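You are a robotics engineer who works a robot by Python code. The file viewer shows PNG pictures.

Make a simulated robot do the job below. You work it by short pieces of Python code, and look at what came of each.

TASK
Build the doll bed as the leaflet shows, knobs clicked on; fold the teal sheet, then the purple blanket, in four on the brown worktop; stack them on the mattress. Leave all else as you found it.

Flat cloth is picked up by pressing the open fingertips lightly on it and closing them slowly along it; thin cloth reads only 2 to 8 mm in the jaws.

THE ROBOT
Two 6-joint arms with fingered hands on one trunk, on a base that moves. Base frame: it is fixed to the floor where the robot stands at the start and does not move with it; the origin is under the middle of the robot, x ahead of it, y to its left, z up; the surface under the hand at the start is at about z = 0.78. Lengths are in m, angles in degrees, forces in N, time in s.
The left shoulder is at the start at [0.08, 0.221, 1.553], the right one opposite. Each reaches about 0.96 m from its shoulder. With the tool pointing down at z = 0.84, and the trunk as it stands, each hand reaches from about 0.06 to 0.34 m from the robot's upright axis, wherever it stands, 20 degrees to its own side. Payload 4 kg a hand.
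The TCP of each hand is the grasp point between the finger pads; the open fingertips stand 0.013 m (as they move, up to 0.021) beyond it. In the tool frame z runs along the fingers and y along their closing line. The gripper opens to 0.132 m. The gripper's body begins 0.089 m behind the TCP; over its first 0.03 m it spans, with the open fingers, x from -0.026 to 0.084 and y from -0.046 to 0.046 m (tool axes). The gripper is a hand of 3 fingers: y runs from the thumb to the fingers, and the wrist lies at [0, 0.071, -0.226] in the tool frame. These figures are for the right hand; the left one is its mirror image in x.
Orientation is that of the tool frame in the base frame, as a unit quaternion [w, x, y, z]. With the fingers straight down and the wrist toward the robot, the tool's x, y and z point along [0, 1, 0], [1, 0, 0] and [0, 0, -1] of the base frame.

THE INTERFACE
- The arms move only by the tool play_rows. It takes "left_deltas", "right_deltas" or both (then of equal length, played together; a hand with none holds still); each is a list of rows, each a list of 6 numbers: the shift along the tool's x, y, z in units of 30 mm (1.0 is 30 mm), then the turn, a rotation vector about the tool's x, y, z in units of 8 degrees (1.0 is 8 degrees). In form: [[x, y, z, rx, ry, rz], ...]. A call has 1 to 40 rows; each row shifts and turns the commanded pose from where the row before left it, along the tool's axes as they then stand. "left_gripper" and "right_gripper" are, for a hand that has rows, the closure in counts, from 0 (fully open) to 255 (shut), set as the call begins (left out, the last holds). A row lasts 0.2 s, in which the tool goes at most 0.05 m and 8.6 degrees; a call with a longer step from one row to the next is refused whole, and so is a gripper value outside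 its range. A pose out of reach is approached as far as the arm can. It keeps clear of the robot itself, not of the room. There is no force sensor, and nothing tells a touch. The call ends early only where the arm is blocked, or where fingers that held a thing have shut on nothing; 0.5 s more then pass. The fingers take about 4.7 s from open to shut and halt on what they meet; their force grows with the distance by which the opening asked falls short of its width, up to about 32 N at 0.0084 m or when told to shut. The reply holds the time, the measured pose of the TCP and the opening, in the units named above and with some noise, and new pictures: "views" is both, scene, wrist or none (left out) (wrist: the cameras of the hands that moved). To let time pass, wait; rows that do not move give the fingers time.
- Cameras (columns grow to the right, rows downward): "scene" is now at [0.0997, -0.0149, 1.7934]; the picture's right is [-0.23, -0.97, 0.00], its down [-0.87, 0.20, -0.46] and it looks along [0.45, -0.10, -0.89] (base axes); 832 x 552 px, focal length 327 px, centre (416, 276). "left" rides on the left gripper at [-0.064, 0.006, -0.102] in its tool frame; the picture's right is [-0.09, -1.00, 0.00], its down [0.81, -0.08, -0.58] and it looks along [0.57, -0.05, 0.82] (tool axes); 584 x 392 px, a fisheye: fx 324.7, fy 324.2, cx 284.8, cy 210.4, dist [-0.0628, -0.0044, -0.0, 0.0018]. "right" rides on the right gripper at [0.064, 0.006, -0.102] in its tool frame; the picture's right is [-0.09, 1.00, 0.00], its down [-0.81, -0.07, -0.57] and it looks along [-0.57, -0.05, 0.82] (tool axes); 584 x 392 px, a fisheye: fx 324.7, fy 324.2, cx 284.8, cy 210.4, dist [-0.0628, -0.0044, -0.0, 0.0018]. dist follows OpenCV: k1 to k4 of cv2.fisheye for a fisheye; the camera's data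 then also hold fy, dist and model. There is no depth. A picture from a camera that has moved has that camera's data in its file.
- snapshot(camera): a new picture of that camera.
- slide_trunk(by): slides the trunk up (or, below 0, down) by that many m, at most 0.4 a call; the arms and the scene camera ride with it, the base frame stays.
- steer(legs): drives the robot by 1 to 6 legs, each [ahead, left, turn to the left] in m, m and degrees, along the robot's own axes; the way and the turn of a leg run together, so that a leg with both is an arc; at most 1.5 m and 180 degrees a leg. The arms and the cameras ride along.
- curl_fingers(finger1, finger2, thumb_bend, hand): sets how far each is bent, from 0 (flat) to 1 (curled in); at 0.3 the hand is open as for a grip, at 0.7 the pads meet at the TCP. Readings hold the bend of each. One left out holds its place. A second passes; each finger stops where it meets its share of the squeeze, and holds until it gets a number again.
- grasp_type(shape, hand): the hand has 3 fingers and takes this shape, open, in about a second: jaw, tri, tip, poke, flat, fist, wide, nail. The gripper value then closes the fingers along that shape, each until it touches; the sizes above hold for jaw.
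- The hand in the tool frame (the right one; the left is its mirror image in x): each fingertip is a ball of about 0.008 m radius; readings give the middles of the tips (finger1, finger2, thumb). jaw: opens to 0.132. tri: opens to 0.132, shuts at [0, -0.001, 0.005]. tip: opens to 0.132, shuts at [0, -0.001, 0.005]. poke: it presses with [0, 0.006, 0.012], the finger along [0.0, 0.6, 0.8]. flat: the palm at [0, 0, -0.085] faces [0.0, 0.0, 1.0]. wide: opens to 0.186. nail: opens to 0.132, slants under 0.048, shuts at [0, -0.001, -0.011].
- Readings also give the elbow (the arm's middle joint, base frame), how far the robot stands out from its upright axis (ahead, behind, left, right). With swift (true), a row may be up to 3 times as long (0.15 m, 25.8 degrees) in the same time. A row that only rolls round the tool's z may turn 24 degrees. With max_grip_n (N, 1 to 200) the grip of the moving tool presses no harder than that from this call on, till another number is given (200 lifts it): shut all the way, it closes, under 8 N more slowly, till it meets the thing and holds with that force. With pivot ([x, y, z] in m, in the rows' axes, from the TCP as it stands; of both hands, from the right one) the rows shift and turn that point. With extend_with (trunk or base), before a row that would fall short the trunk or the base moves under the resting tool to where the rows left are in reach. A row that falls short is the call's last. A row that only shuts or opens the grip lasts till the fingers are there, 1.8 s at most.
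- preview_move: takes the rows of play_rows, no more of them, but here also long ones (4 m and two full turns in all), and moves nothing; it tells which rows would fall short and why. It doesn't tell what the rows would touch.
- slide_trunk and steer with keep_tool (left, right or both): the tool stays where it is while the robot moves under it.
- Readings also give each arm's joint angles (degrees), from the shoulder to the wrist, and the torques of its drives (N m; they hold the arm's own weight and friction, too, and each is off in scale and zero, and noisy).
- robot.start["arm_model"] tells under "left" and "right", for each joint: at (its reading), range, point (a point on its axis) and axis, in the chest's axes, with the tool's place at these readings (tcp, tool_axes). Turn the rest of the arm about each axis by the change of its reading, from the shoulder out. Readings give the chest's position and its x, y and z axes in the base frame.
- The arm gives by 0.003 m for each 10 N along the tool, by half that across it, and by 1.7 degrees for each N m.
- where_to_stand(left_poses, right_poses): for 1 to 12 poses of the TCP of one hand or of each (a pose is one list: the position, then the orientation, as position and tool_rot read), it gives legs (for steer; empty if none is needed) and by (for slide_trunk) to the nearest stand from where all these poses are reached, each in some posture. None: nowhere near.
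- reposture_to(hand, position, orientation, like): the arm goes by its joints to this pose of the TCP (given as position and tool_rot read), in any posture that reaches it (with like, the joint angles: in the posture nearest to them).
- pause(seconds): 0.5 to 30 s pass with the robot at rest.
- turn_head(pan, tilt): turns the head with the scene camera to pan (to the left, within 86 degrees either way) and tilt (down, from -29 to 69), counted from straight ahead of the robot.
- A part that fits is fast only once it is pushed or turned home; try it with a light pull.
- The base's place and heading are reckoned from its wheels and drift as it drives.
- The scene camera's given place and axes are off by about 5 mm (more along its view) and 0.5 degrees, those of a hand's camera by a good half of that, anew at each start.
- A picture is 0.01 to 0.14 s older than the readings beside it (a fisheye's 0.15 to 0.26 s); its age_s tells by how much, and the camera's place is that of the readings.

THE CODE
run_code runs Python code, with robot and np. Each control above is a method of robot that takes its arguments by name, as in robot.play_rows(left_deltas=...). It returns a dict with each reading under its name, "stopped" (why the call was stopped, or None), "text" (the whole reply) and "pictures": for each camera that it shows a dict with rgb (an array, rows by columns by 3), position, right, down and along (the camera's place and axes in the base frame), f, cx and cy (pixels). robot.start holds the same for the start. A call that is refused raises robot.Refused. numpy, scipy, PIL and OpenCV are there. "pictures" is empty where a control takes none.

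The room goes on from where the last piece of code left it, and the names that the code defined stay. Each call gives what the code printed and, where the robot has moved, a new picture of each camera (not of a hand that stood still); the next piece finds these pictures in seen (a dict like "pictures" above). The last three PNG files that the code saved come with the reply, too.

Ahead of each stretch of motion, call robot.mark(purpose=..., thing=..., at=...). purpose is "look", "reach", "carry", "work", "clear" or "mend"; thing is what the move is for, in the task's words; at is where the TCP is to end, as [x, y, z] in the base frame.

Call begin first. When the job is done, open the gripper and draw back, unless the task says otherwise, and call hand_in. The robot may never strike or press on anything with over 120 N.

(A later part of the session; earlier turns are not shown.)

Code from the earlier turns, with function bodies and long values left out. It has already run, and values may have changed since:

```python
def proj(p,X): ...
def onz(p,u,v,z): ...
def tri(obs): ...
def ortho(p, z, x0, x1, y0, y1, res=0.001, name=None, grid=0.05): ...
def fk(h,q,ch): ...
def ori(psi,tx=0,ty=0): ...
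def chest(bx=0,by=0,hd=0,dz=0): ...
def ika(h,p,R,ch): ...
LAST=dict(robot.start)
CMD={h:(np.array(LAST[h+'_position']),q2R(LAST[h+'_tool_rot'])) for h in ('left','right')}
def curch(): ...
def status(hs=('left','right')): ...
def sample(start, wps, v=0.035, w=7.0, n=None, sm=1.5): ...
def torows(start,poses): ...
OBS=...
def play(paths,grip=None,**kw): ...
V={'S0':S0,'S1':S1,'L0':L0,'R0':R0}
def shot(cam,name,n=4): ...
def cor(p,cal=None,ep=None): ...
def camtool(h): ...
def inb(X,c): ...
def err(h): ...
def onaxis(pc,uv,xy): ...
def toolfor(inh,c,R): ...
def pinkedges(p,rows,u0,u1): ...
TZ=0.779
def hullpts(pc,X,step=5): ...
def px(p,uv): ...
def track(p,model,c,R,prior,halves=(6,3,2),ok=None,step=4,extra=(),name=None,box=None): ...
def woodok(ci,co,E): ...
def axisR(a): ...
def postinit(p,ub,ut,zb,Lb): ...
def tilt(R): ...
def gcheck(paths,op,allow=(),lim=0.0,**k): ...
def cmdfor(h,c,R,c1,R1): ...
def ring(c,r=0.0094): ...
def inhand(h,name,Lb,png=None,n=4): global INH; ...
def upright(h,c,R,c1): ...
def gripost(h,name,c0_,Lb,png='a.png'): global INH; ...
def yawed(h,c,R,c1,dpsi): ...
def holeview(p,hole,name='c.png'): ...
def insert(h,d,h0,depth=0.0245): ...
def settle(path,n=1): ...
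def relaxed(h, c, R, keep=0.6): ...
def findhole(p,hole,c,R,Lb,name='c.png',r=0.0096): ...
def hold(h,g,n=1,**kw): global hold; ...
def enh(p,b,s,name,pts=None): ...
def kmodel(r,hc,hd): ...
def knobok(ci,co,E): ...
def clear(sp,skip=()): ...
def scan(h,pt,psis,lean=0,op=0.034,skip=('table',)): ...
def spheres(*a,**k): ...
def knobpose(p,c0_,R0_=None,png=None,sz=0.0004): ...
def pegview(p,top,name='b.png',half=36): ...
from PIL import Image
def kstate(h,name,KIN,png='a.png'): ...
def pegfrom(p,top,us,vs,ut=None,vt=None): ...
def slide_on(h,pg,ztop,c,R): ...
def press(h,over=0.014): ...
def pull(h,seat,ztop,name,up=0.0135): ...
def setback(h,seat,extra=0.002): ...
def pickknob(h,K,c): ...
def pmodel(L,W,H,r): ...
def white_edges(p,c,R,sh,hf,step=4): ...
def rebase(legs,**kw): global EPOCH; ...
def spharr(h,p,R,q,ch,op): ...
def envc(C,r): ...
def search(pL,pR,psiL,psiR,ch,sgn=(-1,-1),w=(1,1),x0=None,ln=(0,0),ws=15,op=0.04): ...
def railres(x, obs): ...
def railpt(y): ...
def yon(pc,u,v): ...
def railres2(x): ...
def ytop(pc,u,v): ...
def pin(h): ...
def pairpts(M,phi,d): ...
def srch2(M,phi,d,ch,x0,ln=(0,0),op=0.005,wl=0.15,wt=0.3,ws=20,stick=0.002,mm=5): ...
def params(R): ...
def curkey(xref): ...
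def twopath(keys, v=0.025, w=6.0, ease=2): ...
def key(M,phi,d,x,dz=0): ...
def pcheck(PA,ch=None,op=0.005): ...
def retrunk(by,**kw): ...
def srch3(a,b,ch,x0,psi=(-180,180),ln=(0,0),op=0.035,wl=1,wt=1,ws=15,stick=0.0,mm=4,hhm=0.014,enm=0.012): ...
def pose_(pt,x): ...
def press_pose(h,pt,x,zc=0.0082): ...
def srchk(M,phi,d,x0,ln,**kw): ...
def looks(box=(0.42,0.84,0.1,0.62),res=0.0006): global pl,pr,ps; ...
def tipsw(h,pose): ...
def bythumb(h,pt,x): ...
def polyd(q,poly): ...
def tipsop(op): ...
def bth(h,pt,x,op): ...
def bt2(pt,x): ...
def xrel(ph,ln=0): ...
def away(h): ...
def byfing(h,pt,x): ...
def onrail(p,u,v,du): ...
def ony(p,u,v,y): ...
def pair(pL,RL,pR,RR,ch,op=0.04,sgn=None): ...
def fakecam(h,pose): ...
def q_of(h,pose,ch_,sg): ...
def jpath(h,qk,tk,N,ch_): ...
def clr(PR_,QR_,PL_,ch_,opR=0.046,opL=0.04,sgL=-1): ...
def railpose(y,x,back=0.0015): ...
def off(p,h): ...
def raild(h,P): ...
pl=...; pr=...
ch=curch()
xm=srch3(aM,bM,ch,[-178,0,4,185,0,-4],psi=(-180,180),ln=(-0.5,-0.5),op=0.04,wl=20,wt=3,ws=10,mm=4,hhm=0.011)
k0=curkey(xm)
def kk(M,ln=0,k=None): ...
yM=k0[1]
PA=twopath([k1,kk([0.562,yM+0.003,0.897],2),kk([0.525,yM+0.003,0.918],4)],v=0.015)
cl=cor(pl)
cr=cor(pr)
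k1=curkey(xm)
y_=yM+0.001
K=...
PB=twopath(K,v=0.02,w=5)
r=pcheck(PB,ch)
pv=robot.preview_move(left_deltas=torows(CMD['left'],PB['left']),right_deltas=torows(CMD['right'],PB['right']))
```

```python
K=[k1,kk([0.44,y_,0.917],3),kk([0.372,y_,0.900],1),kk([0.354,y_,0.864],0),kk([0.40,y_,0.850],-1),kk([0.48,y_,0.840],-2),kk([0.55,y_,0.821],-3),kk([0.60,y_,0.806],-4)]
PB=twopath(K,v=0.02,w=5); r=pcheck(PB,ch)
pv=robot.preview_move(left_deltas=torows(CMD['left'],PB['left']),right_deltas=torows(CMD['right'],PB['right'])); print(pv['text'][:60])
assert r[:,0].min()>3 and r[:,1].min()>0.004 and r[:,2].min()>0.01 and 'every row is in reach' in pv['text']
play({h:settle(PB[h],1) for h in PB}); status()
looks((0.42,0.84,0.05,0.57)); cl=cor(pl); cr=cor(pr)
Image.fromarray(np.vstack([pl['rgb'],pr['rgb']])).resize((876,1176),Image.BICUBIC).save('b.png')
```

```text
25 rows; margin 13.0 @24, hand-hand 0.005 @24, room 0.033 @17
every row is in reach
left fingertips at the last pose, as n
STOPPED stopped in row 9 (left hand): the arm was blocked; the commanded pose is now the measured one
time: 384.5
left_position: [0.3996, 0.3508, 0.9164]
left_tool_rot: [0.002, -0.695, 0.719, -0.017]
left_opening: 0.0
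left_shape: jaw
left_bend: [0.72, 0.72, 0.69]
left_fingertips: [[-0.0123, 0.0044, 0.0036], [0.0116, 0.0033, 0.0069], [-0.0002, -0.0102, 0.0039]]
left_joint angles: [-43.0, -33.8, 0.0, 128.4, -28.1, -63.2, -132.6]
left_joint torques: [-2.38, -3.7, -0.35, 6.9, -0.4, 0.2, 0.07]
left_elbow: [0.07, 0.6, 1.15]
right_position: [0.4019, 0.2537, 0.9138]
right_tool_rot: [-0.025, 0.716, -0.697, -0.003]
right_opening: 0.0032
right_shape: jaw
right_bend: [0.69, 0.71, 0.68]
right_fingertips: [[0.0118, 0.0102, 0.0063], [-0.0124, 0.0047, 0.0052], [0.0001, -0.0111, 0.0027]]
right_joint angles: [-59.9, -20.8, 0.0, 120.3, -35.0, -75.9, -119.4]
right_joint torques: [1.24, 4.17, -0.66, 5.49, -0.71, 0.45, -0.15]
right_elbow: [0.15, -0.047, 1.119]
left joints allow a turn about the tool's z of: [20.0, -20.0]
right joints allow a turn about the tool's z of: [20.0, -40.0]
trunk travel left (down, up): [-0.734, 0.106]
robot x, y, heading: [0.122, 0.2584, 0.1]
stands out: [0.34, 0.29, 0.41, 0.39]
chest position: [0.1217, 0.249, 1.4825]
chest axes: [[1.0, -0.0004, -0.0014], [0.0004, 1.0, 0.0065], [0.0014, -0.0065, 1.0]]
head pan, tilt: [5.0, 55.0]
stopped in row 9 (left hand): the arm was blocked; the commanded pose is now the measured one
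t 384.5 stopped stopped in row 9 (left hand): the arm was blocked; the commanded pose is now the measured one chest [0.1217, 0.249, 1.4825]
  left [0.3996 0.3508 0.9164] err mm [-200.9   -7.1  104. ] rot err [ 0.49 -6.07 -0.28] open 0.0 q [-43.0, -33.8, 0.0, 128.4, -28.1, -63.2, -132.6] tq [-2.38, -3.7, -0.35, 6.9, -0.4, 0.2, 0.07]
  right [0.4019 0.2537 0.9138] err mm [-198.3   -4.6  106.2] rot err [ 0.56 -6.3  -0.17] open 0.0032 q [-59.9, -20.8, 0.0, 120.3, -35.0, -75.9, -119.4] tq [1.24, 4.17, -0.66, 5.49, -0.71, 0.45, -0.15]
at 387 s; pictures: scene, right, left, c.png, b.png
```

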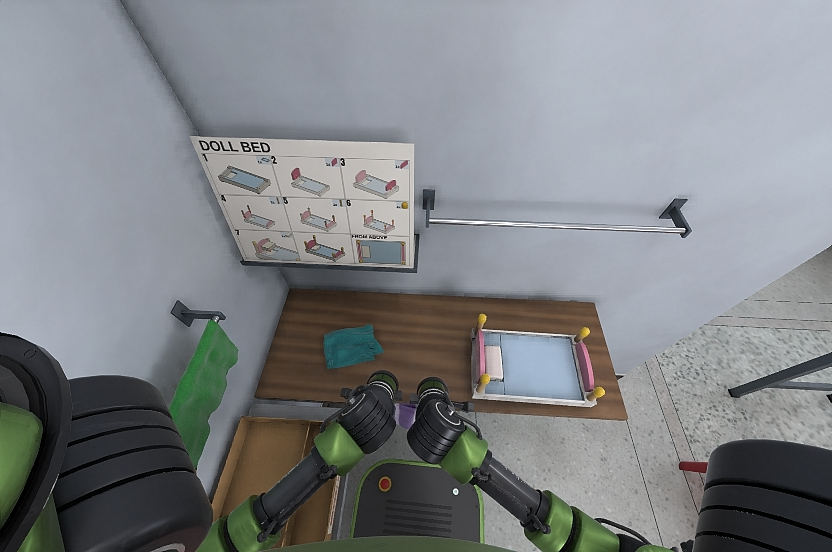

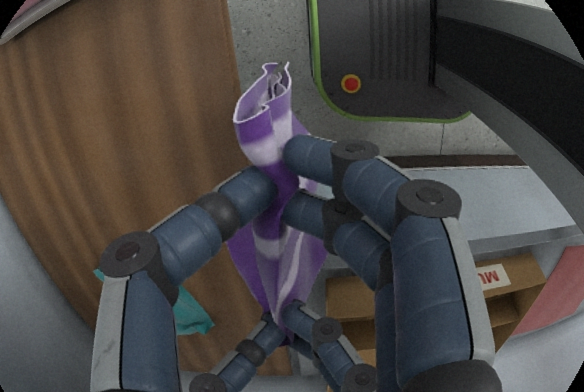

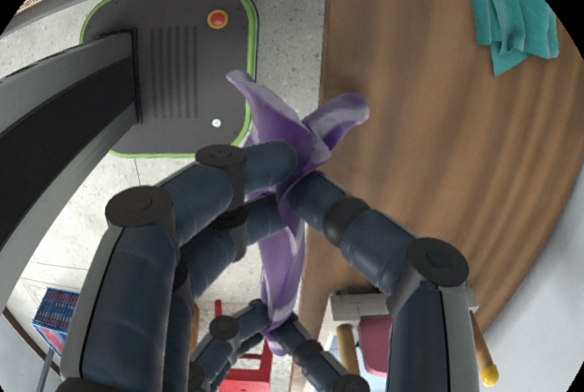

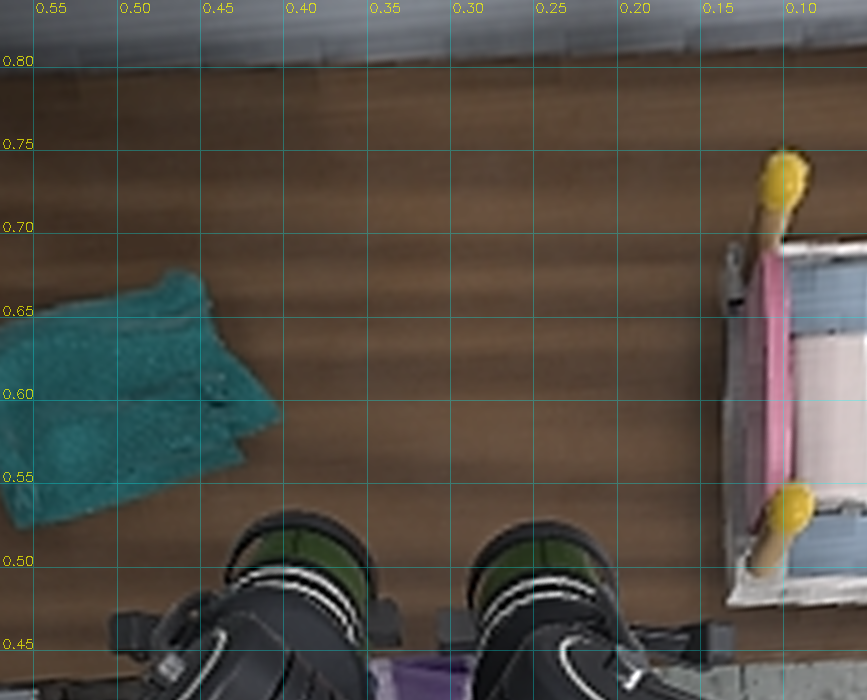

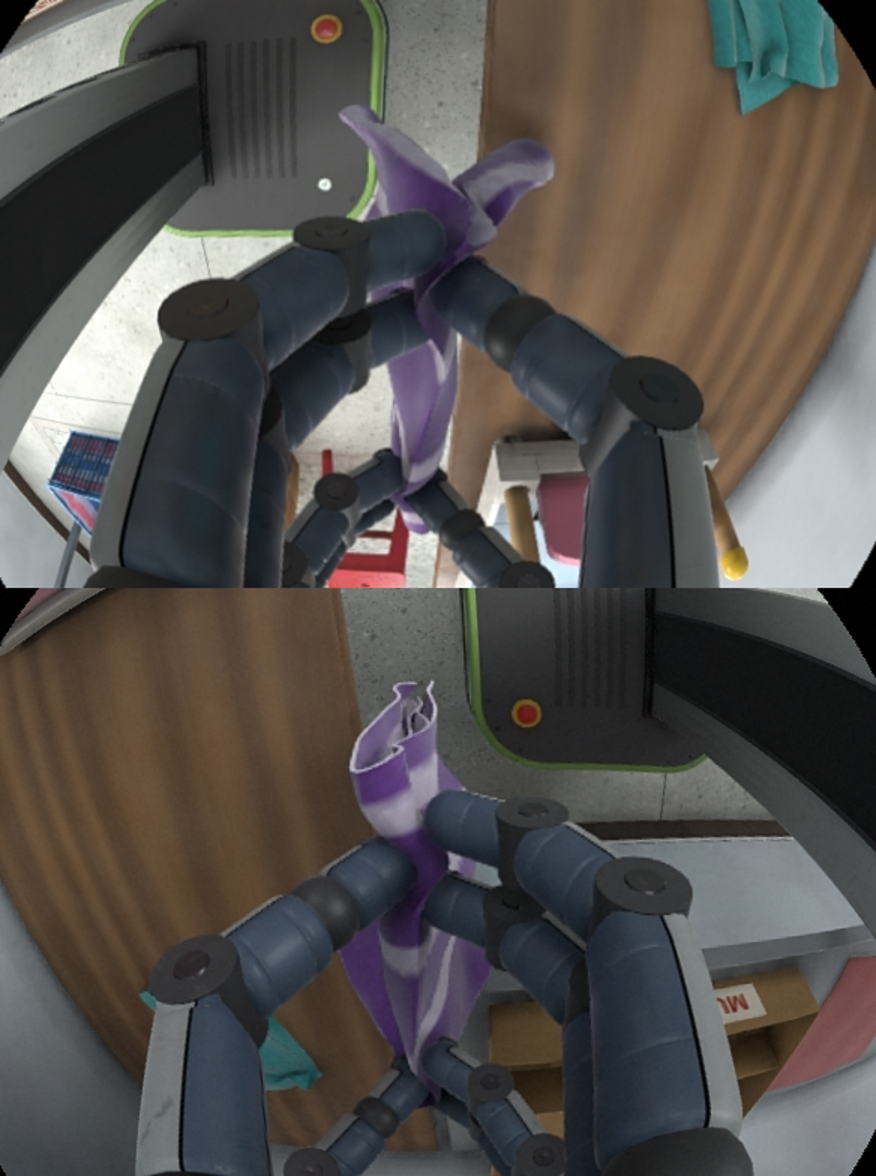

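```python
ps=shot('scene','s_block',6); print(ps['position'],V['s_p1']['position'])
for h in ('left','right'): print(h,camtool(h)[0])
a=V['s_p1']['rgb'][280:552,100:330]; b=ps['rgb'][280:552,100:330]
Image.fromarray(np.hstack([a,b])).resize((1380,816),Image.BICUBIC).save('a.png')
# side rail geometry from old scene views
for k in ('S0','S1','S2','S8','S11'):
    print(k,np.round(V[k]['position'],3))
Image.fromarray(np.vstack([V['S0']['rgb'],V['S1']['rgb']])).save('b.png')
for i in (6,7,8,9,10,11):
    q=q_of('left',PB['left'][i],ch,-1); pts=fk('left',q,ch)[2]; print(i,np.round(PB['left'][i][0],3),np.round(q),np.round(pts[3],3))
```

```text
[0.2225 0.2615 1.7321] [0.2273 0.2617 1.732 ]
left [0.4035 0.3539 0.9167]
right [0.4013 0.2552 0.9133]
S0 [ 0.1   -0.015  1.793]
S1 [0.105 0.048 1.816]
S2 [0.225 0.006 1.723]
S8 [0.226 0.156 1.723]
S11 [0.225 0.154 1.603]
6 [0.406 0.358 0.919] [ -41.  -33.    0.  128.  -27.  -63. -135.] [0.067 0.591 1.146]
7 [0.386 0.358 0.913] [ -45.  -35.    0.  129.  -29.  -63. -130.] [0.067 0.609 1.153]
8 [0.372 0.358 0.906] [ -48.  -36.    0.  128.  -30.  -64. -126.] [0.069 0.622 1.158]
9 [0.36  0.358 0.888] [ -51.  -37.    0.  126.  -32.  -63. -122.] [0.074 0.631 1.16 ]
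10 [0.354 0.358 0.87 ] [ -52.  -37.    0.  123.  -33.  -61. -119.] [0.077 0.634 1.16 ]
11 [0.366 0.358 0.863] [ -48.  -35.    0.  121.  -31.  -59. -123.] [0.073 0.618 1.154]
at 387 s; pictures: a.png, b.png
```

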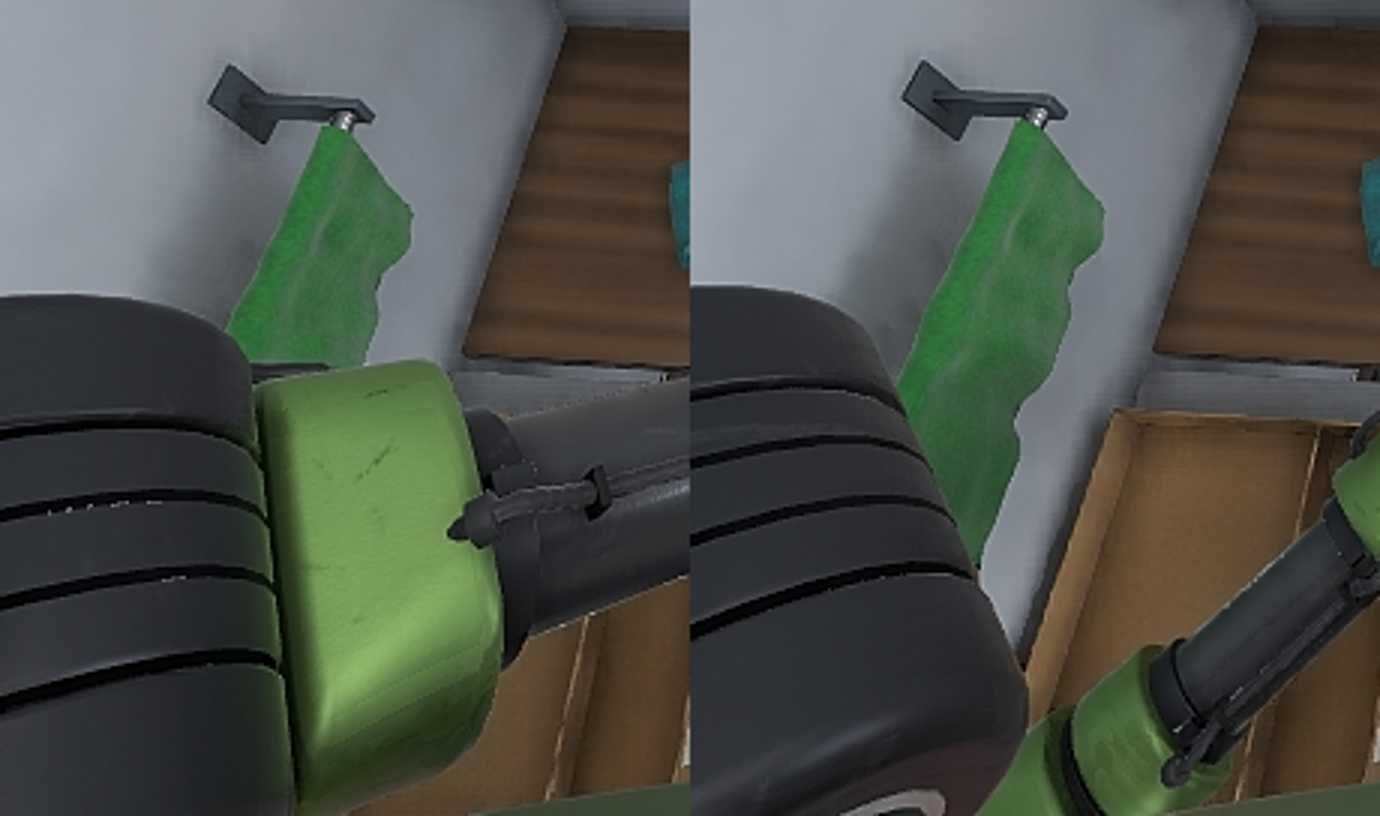

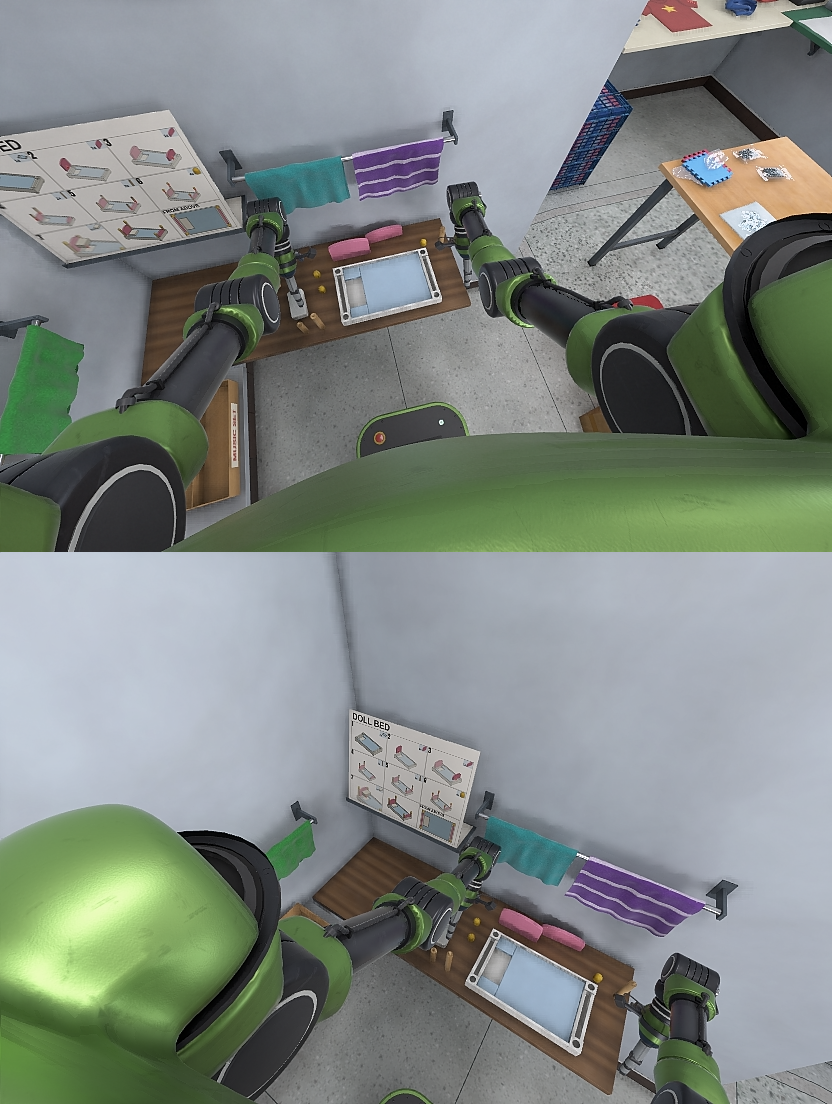

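```python
cs=cor(ps); 
X,e=tri([(cs,215.5,320),(cor(V['S0']),34,325),(cor(V['S1']),307,268)]); print('side rail far end',np.round(X,3),e)
SIDE=X.copy()
for h,e_ in (('left',[0.2,-0.5,-2.5]),('right',[0.5,-1.5,0.7])):
    t,R=camtool(h); CMD[h]=(t-np.array(e_)/1000,R); print(h,np.round(t,4),np.round(params(R),1))
ch=chest(0.1175,0.2572,0,-0.0707); print(ch[0])
def elb(PA,ch_):
    o=[]
    for p_ in PA['left']:
        q=q_of('left',p_,ch_,-1); pts=fk('left',q,ch_)[2]; o.append(pts[3])
    return np.array(o)
k1=curkey(xm); print(np.round(k1,3))
def kq(M,ln):
    k=k0.copy(); k[:3]=M; k[7]=ln; k[10]=ln; k[5]=0.004; return k
K=[k1,kq([0.398,y_,0.914],-15),kq([0.385,y_,0.900],-28),kq([0.383,y_,0.868],-30),kq([0.42,y_,0.850],-28),kq([0.485,y_,0.840],-22),kq([0.55,y_,0.822],-16),kq([0.60,y_,0.807],-12)]
PB=twopath(K,v=0.02,w=5); r=pcheck(PB,ch); print(np.round(r.T,3)); print(np.round(elb(PB,ch).T,3))
```

```text
side rail far end [0.458 0.661 1.189] [array([-2.6,  1.9]), array([-2.2, -0.7]), array([2.3, 0.7])]
left [0.4035 0.3539 0.9167] [178.4   1.7   1.4]
right [0.4013 0.2552 0.9133] [-178.5    2.    -2.1]
[0.1218 0.2592 1.4824]
[   0.402    0.306    0.912   -1.491    0.098    0.007 -181.641    1.745    1.403  181.508    2.004   -2.126]
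21 rows; margin 9.9 @20, hand-hand -0.001 @8, room 0.034 @11
[[18.786 18.913 19.583 20.783 20.49  18.546 17.623 17.386 17.257 15.944 14.699 13.807 13.052 12.386 11.81  11.332 10.917 10.539 10.211 10.023  9.938]
 [ 0.004  0.004  0.004  0.003  0.002  0.001 -0.    -0.001 -0.001 -0.    -0.     0.     0.001  0.001  0.002  0.002  0.003  0.003  0.003  0.004  0.004]
 [ 0.096  0.096  0.095  0.095  0.091  0.083  0.075  0.063  0.055  0.043  0.036  0.034  0.036  0.042  0.046  0.044  0.041  0.039  0.036  0.035  0.035]]
[[0.073 0.075 0.081 0.09  0.103 0.115 0.123 0.126 0.129 0.141 0.154 0.164 0.174 0.184 0.195 0.206 0.217 0.229 0.241 0.25  0.255]
 [0.589 0.577 0.561 0.547 0.534 0.523 0.517 0.515 0.513 0.506 0.499 0.494 0.489 0.485 0.481 0.477 0.474 0.47  0.467 0.464 0.463]
 [1.144 1.14  1.133 1.127 1.122 1.117 1.115 1.114 1.114 1.111 1.109 1.108 1.107 1.106 1.106 1.106 1.107 1.107 1.109 1.11  1.111]]
at 387 s; pictures: none, as the robot has not moved
```

```python
def kq(M,ln,ty=4):
    k=k0.copy(); k[:3]=M; k[7]=ln; k[10]=ln; k[5]=0.004; k[8]=ty; k[11]=-ty; k[4]=0.0985; return k
K=[k1,kq([0.398,y_,0.914],-15,3),kq([0.385,y_,0.900],-28),kq([0.383,y_,0.868],-30),kq([0.42,y_,0.850],-28),kq([0.485,y_,0.840],-22),kq([0.55,y_,0.822],-16,3.5),kq([0.60,y_,0.807],-12,3)]
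PB=twopath(K,v=0.02,w=5); r=pcheck(PB,ch)
assert r[:,0].min()>3 and r[:,1].min()>0.0035 and r[:,2].min()>0.01
robot.mark(purpose='work',thing='purple blanket',at=[float(v) for v in PB['right'][-1][0]])
n1=8
play({h:PB[h][:n1] for h in PB}); status()
pl=shot('left','l_now',2); pr=shot('right','r_now',2)
Image.fromarray(np.vstack([pl['rgb'],pr['rgb']])).resize((876,1176),Image.BICUBIC).save('b.png')
```

```text
21 rows; margin 9.5 @20, hand-hand 0.005 @0, room 0.030 @11
t 389.7 stopped None chest [0.1208, 0.2592, 1.4822]
  left [0.3865 0.3574 0.884 ] err mm [ 1.  -0.2 -2.1] rot err [-0.06  0.12 -0.05] open 0.0 q [-24.5, -18.7, 0.0, 115.0, -1.1, -85.6, -154.9] tq [-0.28, 2.27, 0.11, 7.07, -0.18, 0.03, -0.12]
  right [0.3865 0.2602 0.8832] err mm [1.3 1.6 1.1] rot err [0.1  0.11 0.2 ] open 0.0032 q [-41.2, -10.3, 0.0, 107.8, -4.1, -87.5, -138.5] tq [0.51, 5.85, -0.52, 5.71, -0.13, 0.05, -0.2]
at 390 s; pictures: scene, right, left, b.png
```

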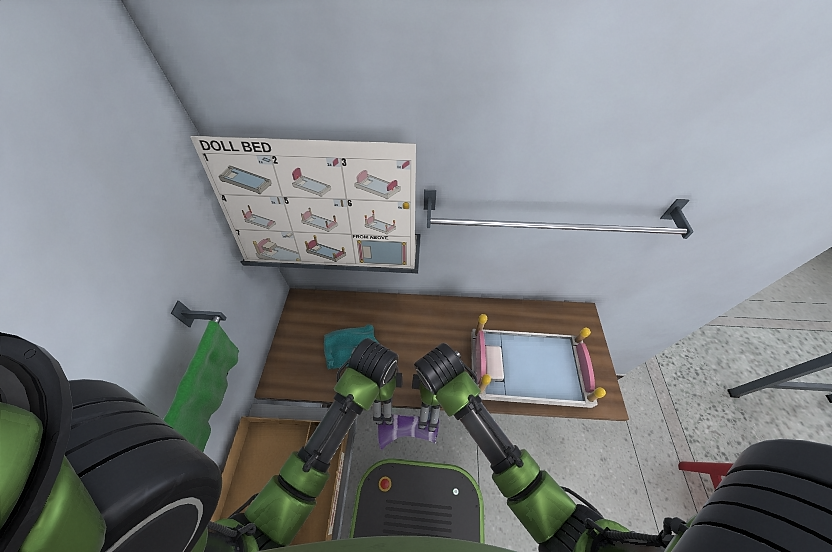

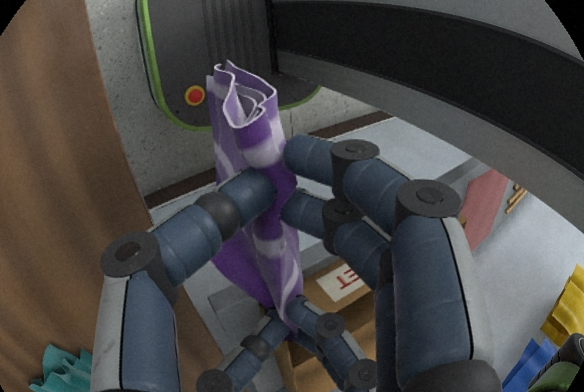

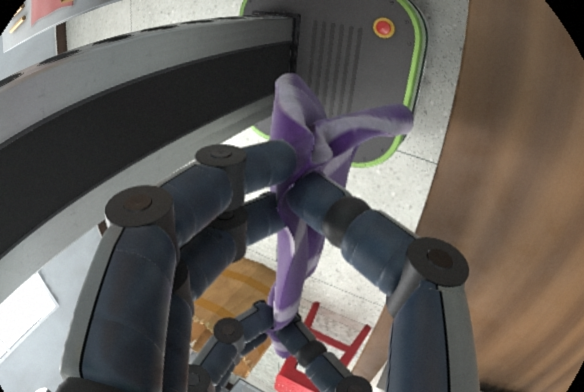

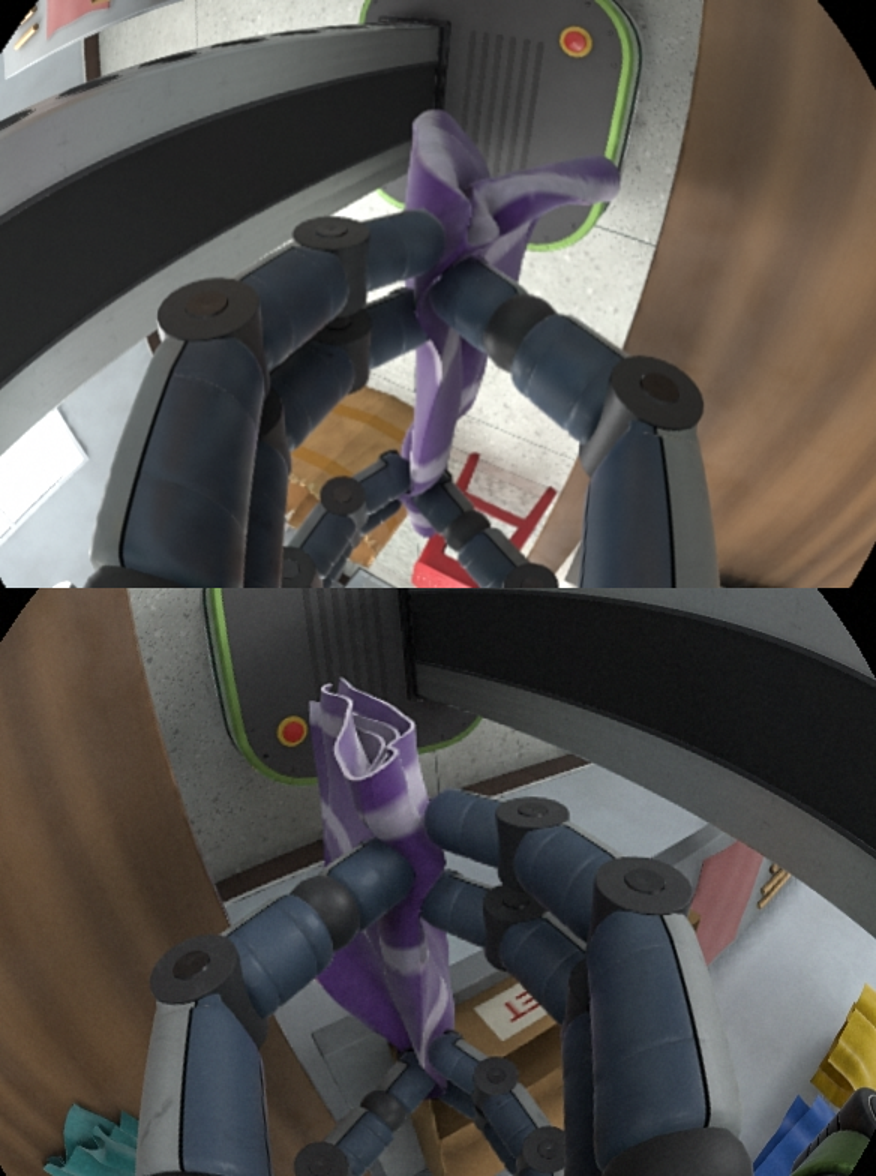

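```python
kc=curkey(xm)
K=[kc,kq([0.388,y_,0.858],-30),kq([0.425,y_,0.845],-28),kq([0.485,y_,0.838],-22),kq([0.55,y_,0.822],-16,3.5),kq([0.60,y_,0.807],-12,3)]
PB=twopath(K,v=0.018,w=5); r=pcheck(PB,ch)
assert r[:,0].min()>3 and r[:,1].min()>0.0035 and r[:,2].min()>0.01
play({h:settle(PB[h],1) for h in PB}); status()
looks((0.42,0.84,0.05,0.57)); cl=cor(pl); cr=cor(pr)
Image.fromarray(np.vstack([pl['rgb'],pr['rgb']])).resize((876,1176),Image.BICUBIC).save('b.png')
```

```text
16 rows; margin 9.5 @15, hand-hand 0.012 @15, room 0.030 @5
t 393.3 stopped None chest [0.1225, 0.2592, 1.4822]
  left [0.6013 0.3572 0.8106] err mm [ 0.3 -0.3 -2.3] rot err [-0.08  0.14  0.22] open 0.0 q [-16.2, 2.7, 0.0, 83.1, -5.4, -58.2, -162.2] tq [-0.87, 12.62, -0.52, 6.06, -0.12, 0.34, -0.07]
  right [0.6014 0.261  0.8097] err mm [0.7 2.3 0.8] rot err [-0.31  0.23 -0.09] open 0.0032 q [-29.2, 9.2, 0.0, 75.0, -12.5, -58.8, -147.0] tq [-0.01, 13.59, -0.58, 5.91, -0.43, 0.43, -0.13]
at 393 s; pictures: scene, right, left, c.png, b.png
```

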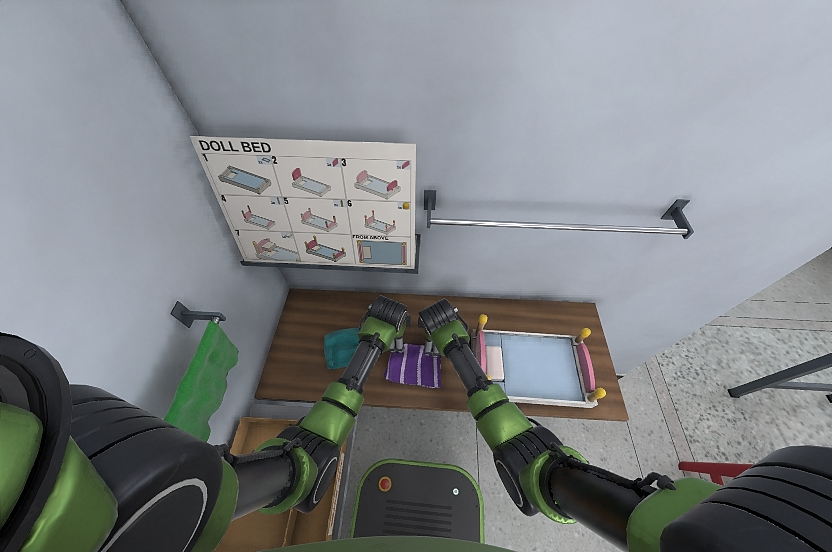

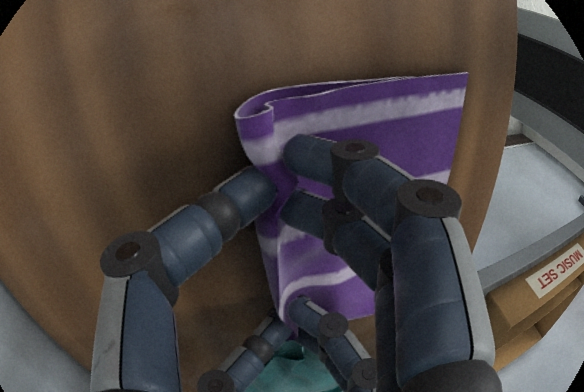

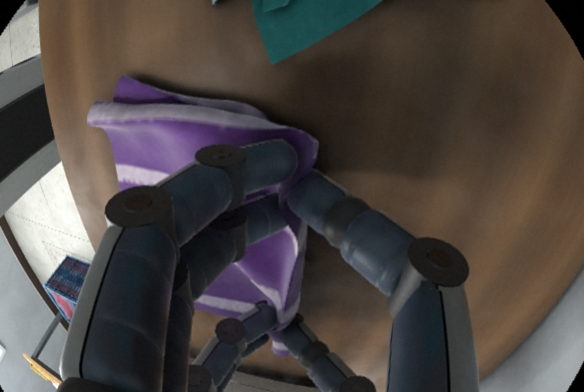

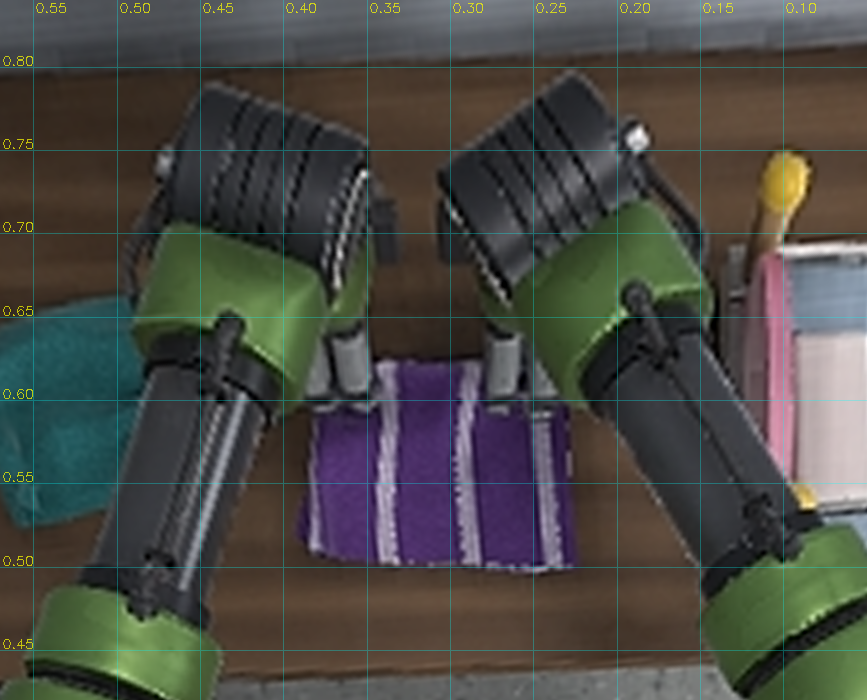

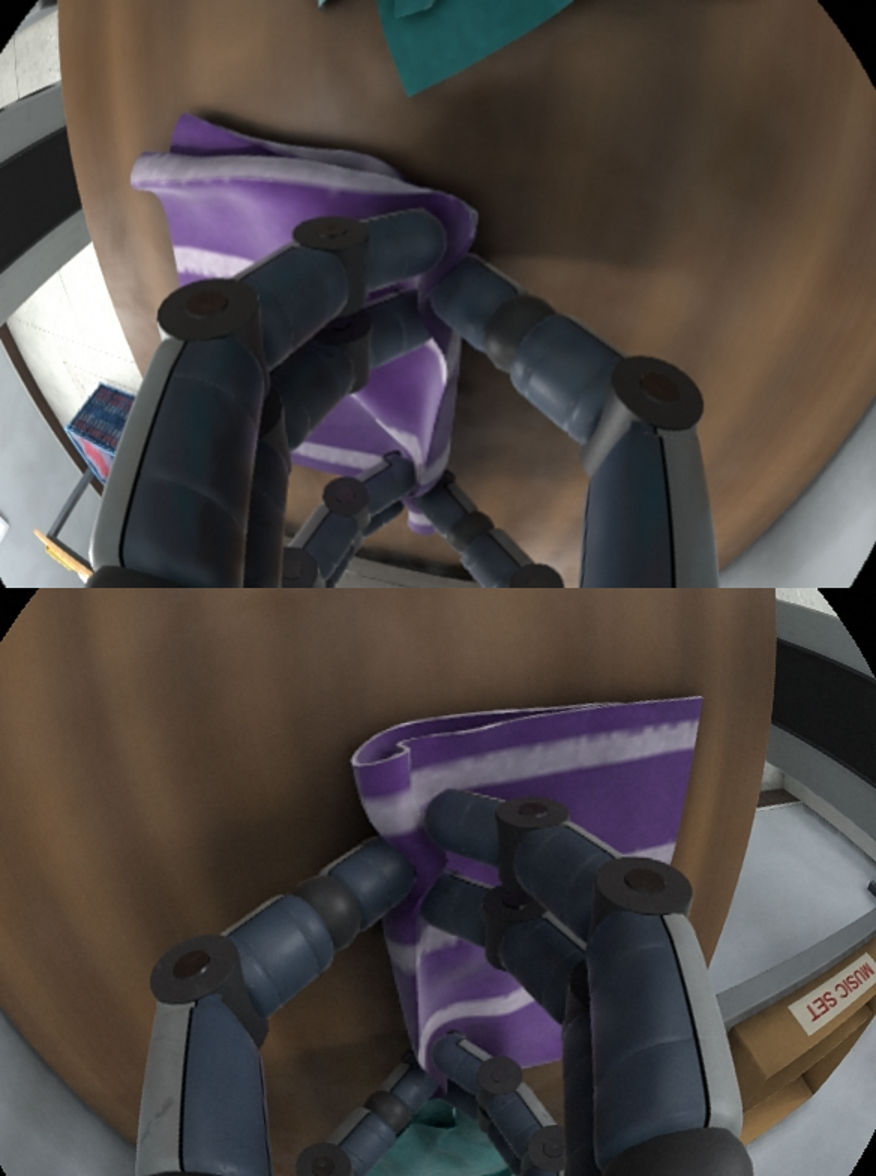

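```python
robot.mark(purpose='clear',thing='purple blanket',at=[0.585,0.28,0.88])
kc=curkey(xm)
P0=twopath([kc,kq([0.608,y_,0.801],-10,3)],v=0.01,ease=1)
play(P0)
P1={h:sample(CMD[h],[(CMD[h][0]+[0.004,0,0.002],CMD[h][1])],n=6,sm=1) for h in CMD}
play(P1,grip={'left':190,'right':190})
P2={'left':sample(CMD['left'],[(CMD['left'][0]+[0.002,0,0.04],CMD['left'][1]),(np.array([0.60,0.41,0.885]),ori(-174,-3,3))],n=6),
    'right':sample(CMD['right'],[(CMD['right'][0]+[0.002,0,0.04],CMD['right'][1]),(np.array([0.605,0.295,0.885]),ori(186,-3,-3))],n=6)}
r=pcheck(P2,ch,op=0.035)
assert r[:,0].min()>3 and r[:,1].min()>0.0035 and r[:,2].min()>0.01
play({h:settle(P2[h],1) for h in P2}); status()
looks((0.42,0.84,0.15,0.67)); cl=cor(pl); cr=cor(pr)
Image.fromarray(np.vstack([pl['rgb'],pr['rgb']])).resize((876,1176),Image.BICUBIC).save('b.png')
```

```text
6 rows; margin 9.1 @1, hand-hand 0.012 @0, room 0.031 @1
t 398.1 stopped None chest [0.1223, 0.2594, 1.4822]
  left [0.6015 0.4102 0.8818] err mm [ 1.5  0.2 -3.2] rot err [-0.25 -0.1  -0.07] open 0.0334 q [-10.6, -5.5, 0.0, 102.8, -8.6, -61.0, -160.5] tq [-0.24, 8.57, -0.28, 7.69, -0.18, 0.37, -0.09]
  right [0.6063 0.2972 0.8852] err mm [1.3 2.2 0.2] rot err [-0.18  0.17 -0.31] open 0.0328 q [-34.8, 6.4, 0.0, 90.1, -16.7, -63.2, -146.7] tq [-0.07, 12.4, -0.44, 6.24, -0.22, 0.5, -0.02]
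at 398 s; pictures: scene, right, left, c.png, b.png
```

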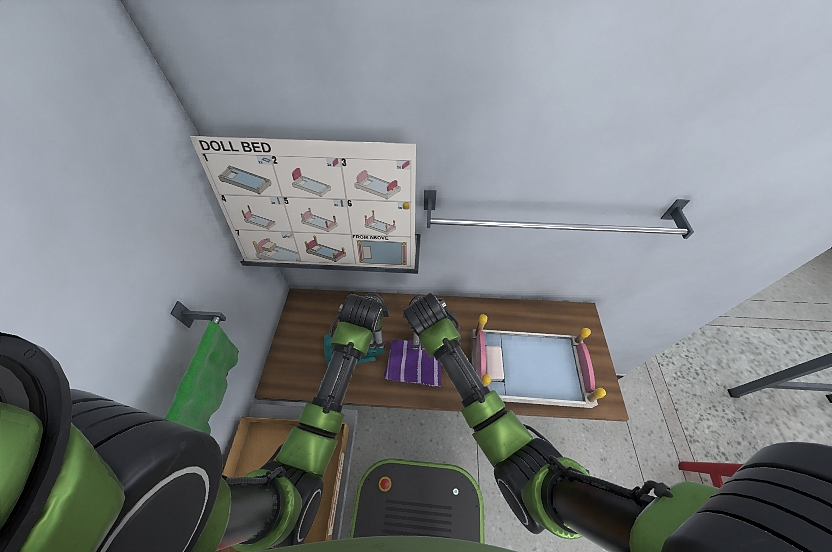

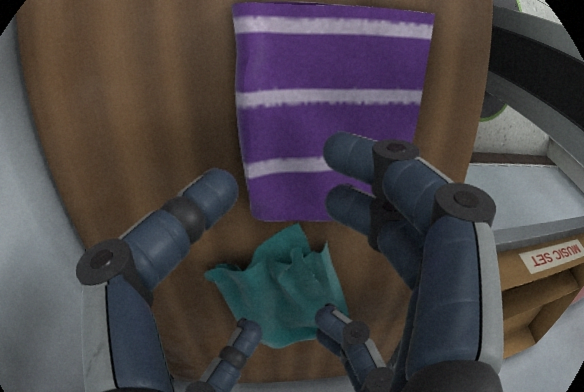

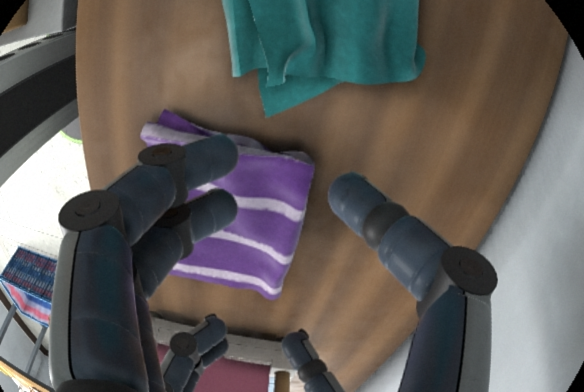

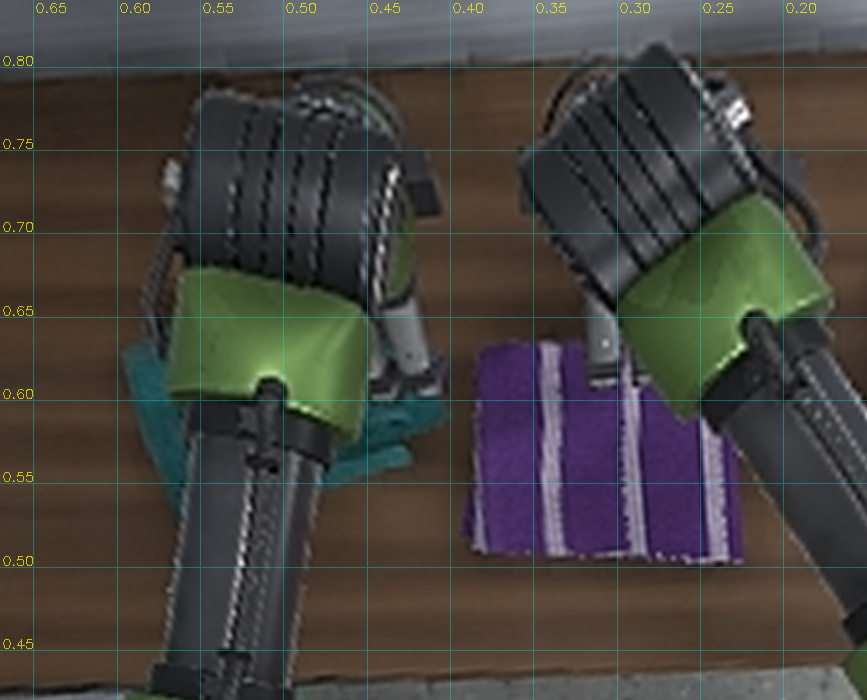

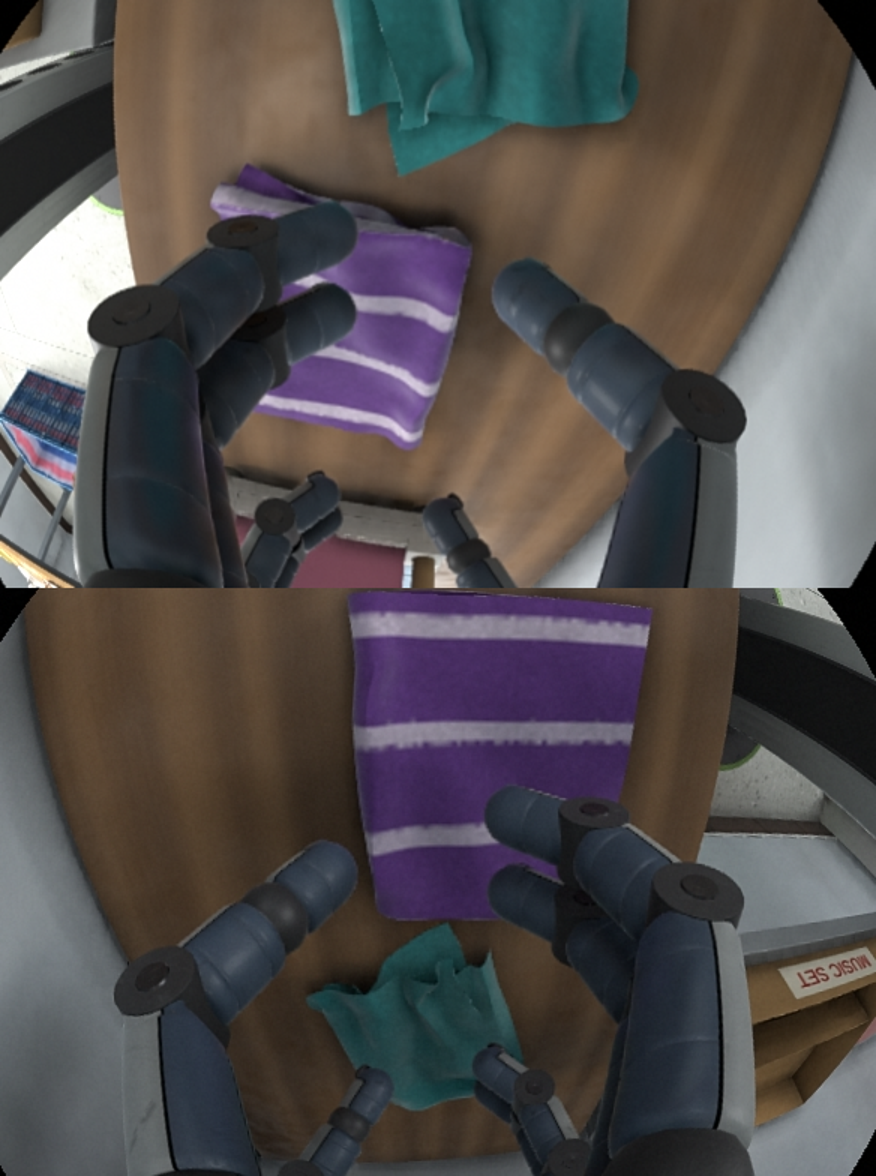

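```python
OBS['siderail']=([-1.2,0.648,1.03],[-0.31,0.80,1.235]); OBS.pop('purple',None); ENVSKIP=set()
cs=cor(ps)
pr0=cor(V['r_now'])
i1=ortho(cor(V['s_block']),TZ+0.01,0.50,0.70,0.37,0.63,res=0.0003,grid=0.02,name='a.png')
phT=17; vv=np.array([-np.sin(np.radians(phT)),np.cos(np.radians(phT)),0]); nn=np.array([-vv[1],vv[0],0])
cLp=np.array([0.634,0.568,TZ+0.01]); cRp=np.array([0.657,0.482,TZ+0.01])
aT=cLp+0.037*nn; bT=cRp+0.037*nn; print(aT,bT,np.linalg.norm(aT-bT))
for dz in (-0.12,-0.15):
    c_=chest(0.1175,0.2572,0,dz)
    xt=srch3(aT,bT,c_,[-160,-1,5,197,-1,-5],psi=(-180+phT,180+phT),ln=(-1,-1),op=0.046,wl=20,wt=3,ws=10,mm=4,hhm=0.008)
    print(ika('right',*pose_(bT,xt[3:]),c_)[1])
for by in (0.08,0.04,0.0):
    c_=chest(0.1175,by,0,-0.15); print(by)
    for M,ln in (([0.595,-0.045,0.83],-1),([0.50,-0.045,0.89],-25)):
        a_,b_=pairpts(M,2,0.09); srch3(a_,b_,c_,[-178,ln,5,182,ln,-5],psi=(-178,182),ln=(ln,ln),op=0.046,wl=20,wt=3,ws=10,mm=4,hhm=0.008)
```

```text
[0.5986 0.5572 0.789 ] [0.6216 0.4712 0.789 ] 0.0890224690738242
[0.5986 0.5572 0.789 ] [0.6216 0.4712 0.789 ] (1.2, 0.0, [-159.0, -1.0, 3.2, 200.9, -1.0, -4.6], 5, 0.008, 0.056)
0.6793852030791274
[0.5986 0.5572 0.789 ] [0.6216 0.4712 0.789 ] (1.3, 0.0, [-158.6, -1.0, 3.3, 200.9, -1.0, -4.6], 5, 0.008, 0.056)
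0.6615171091962785
0.08
[ 0.5934 -0.      0.83  ] [ 0.5966 -0.09    0.83  ] (1.5, 0.0, [-182.0, -1.0, 4.6, 175.9, -1.0, -3.4], 5, 0.008, 0.037)
[ 0.4984 -0.      0.89  ] [ 0.5016 -0.09    0.89  ] (1.2, 0.0, [-176.7, -25.0, 3.0, 174.4, -25.0, -3.3], 5, 0.008, 0.054)
0.04
[ 0.5934 -0.      0.83  ] [ 0.5966 -0.09    0.83  ] (0.8, 0.0, [-181.1, -1.0, 3.6, 181.5, -1.0, -3.2], 5, 0.008, 0.039)
[ 0.4984 -0.      0.89  ] [ 0.5016 -0.09    0.89  ] (0.8, 0.0, [-176.5, -25.0, 3.5, 180.5, -25.0, -3.5], 6, 0.008, 0.051)
0.0
[ 0.5934 -0.      0.83  ] [ 0.5966 -0.09    0.83  ] (0.7, 0.0, [-180.6, -1.0, 3.0, 184.6, -1.0, -3.0], 8, 0.008, 0.041)
[ 0.4984 -0.      0.89  ] [ 0.5016 -0.09    0.89  ] (0.8, 0.0, [-176.5, -25.0, 3.5, 180.5, -25.0, -3.5], 12, 0.008, 0.051)
at 398 s; pictures: a.png
```

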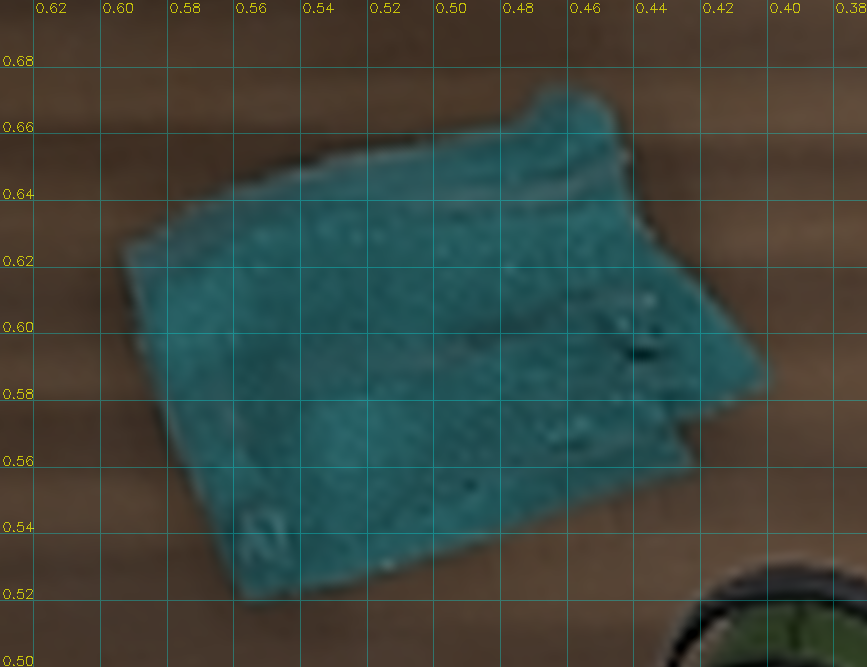

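```python
OPG=0.038
thL=np.array([0.633,0.565,TZ+0.01]); thR=np.array([0.650,0.480,TZ+0.01])
xt=np.array([-160,-1,3.5,199.5,-1,-4.8])
aT=thL+0.0275*np.array([np.cos(np.radians(xt[0])),np.sin(np.radians(xt[0])),0]); bT=thR+0.0275*np.array([np.cos(np.radians(xt[3])),np.sin(np.radians(xt[3])),0])
c_=chest(0.1175,0.2572,0,-0.121); ch=curch()
xt=srch3(aT,bT,c_,xt,psi=(-163,197),ln=(-1,-1),op=0.04,wl=20,wt=2,ws=10,mm=4,hhm=0.007)
up=np.array([0,0,0.05+0.028])
PA={'left':sample(CMD['left'],[pose_(aT+up,xt[:3])],n=8),'right':sample(CMD['right'],[pose_(bT+up,xt[3:])],n=8)}
r=pcheck(PA,ch,op=0.04); print(ika('right',*PA['right'][-1],ch)[1])
assert r[:,0].min()>3 and r[:,1].min()>0.004 and r[:,2].min()>0.01
robot.mark(purpose='reach',thing='teal sheet',at=[float(v) for v in bT])
play(PA,grip={'left':182,'right':182}); retrunk(-0.05); status()
looks((0.42,0.84,0.15,0.67)); cl=cor(pl); cr=cor(pr)
for h,c in (('left',cl),('right',cr)):
    T=tipsw(h,camtool(h)); print(h,np.round(T,4).tolist(),err(h)); T[:,2]=TZ+0.008
    enh(c,(110,30,470,360),2.8,h[0]+'.png',pts=proj(c,T))
```

```text
[0.6072 0.5556 0.789 ] [0.6241 0.4708 0.789 ] (1.0, 0.0, [-159.3, -1.0, 3.4, 199.9, -1.0, -5.1], 5, 0.007, 0.06)
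8 rows; margin 4.5 @7, hand-hand 0.007 @7, room 0.037 @7
0.6624675479990195
None [0.1222, 0.2604, 1.4319]
t 401.6 stopped None chest [0.1222, 0.2604, 1.4319]
  left [0.6076 0.5562 0.8179] err mm [ 0.5  1.  -3.5] rot err [-0.01 -0.01 -0.13] open 0.037 q [10.8, -5.6, 0.0, 100.4, -4.3, -55.7, -167.8] tq [-0.72, 8.81, -0.59, 7.46, -0.06, 0.51, -0.02]
  right [0.6248 0.473  0.8217] err mm [0.6 3.3 0.4] rot err [-0.07  0.19  0.1 ] open 0.0363 q [-46.8, 26.3, 0.0, 59.4, -17.1, -49.6, -144.3] tq [0.56, 19.2, -0.63, 6.36, -0.4, 0.8, -0.09]
left [[0.5787, 0.5602, 0.8121], [0.5869, 0.5367, 0.8137], [0.6337, 0.567, 0.8125]] (array([ 1. ,  2.8, -4.5]), array([-0.07,  0.01, -0.18]))
right [[0.6052, 0.4528, 0.8158], [0.5962, 0.4747, 0.817], [0.6522, 0.4826, 0.816]] (array([ 1.5,  2.7, -0.5]), array([-0.16,  0.27,  0.07]))
at 402 s; pictures: scene, right, left, c.png, l.png, r.png
```

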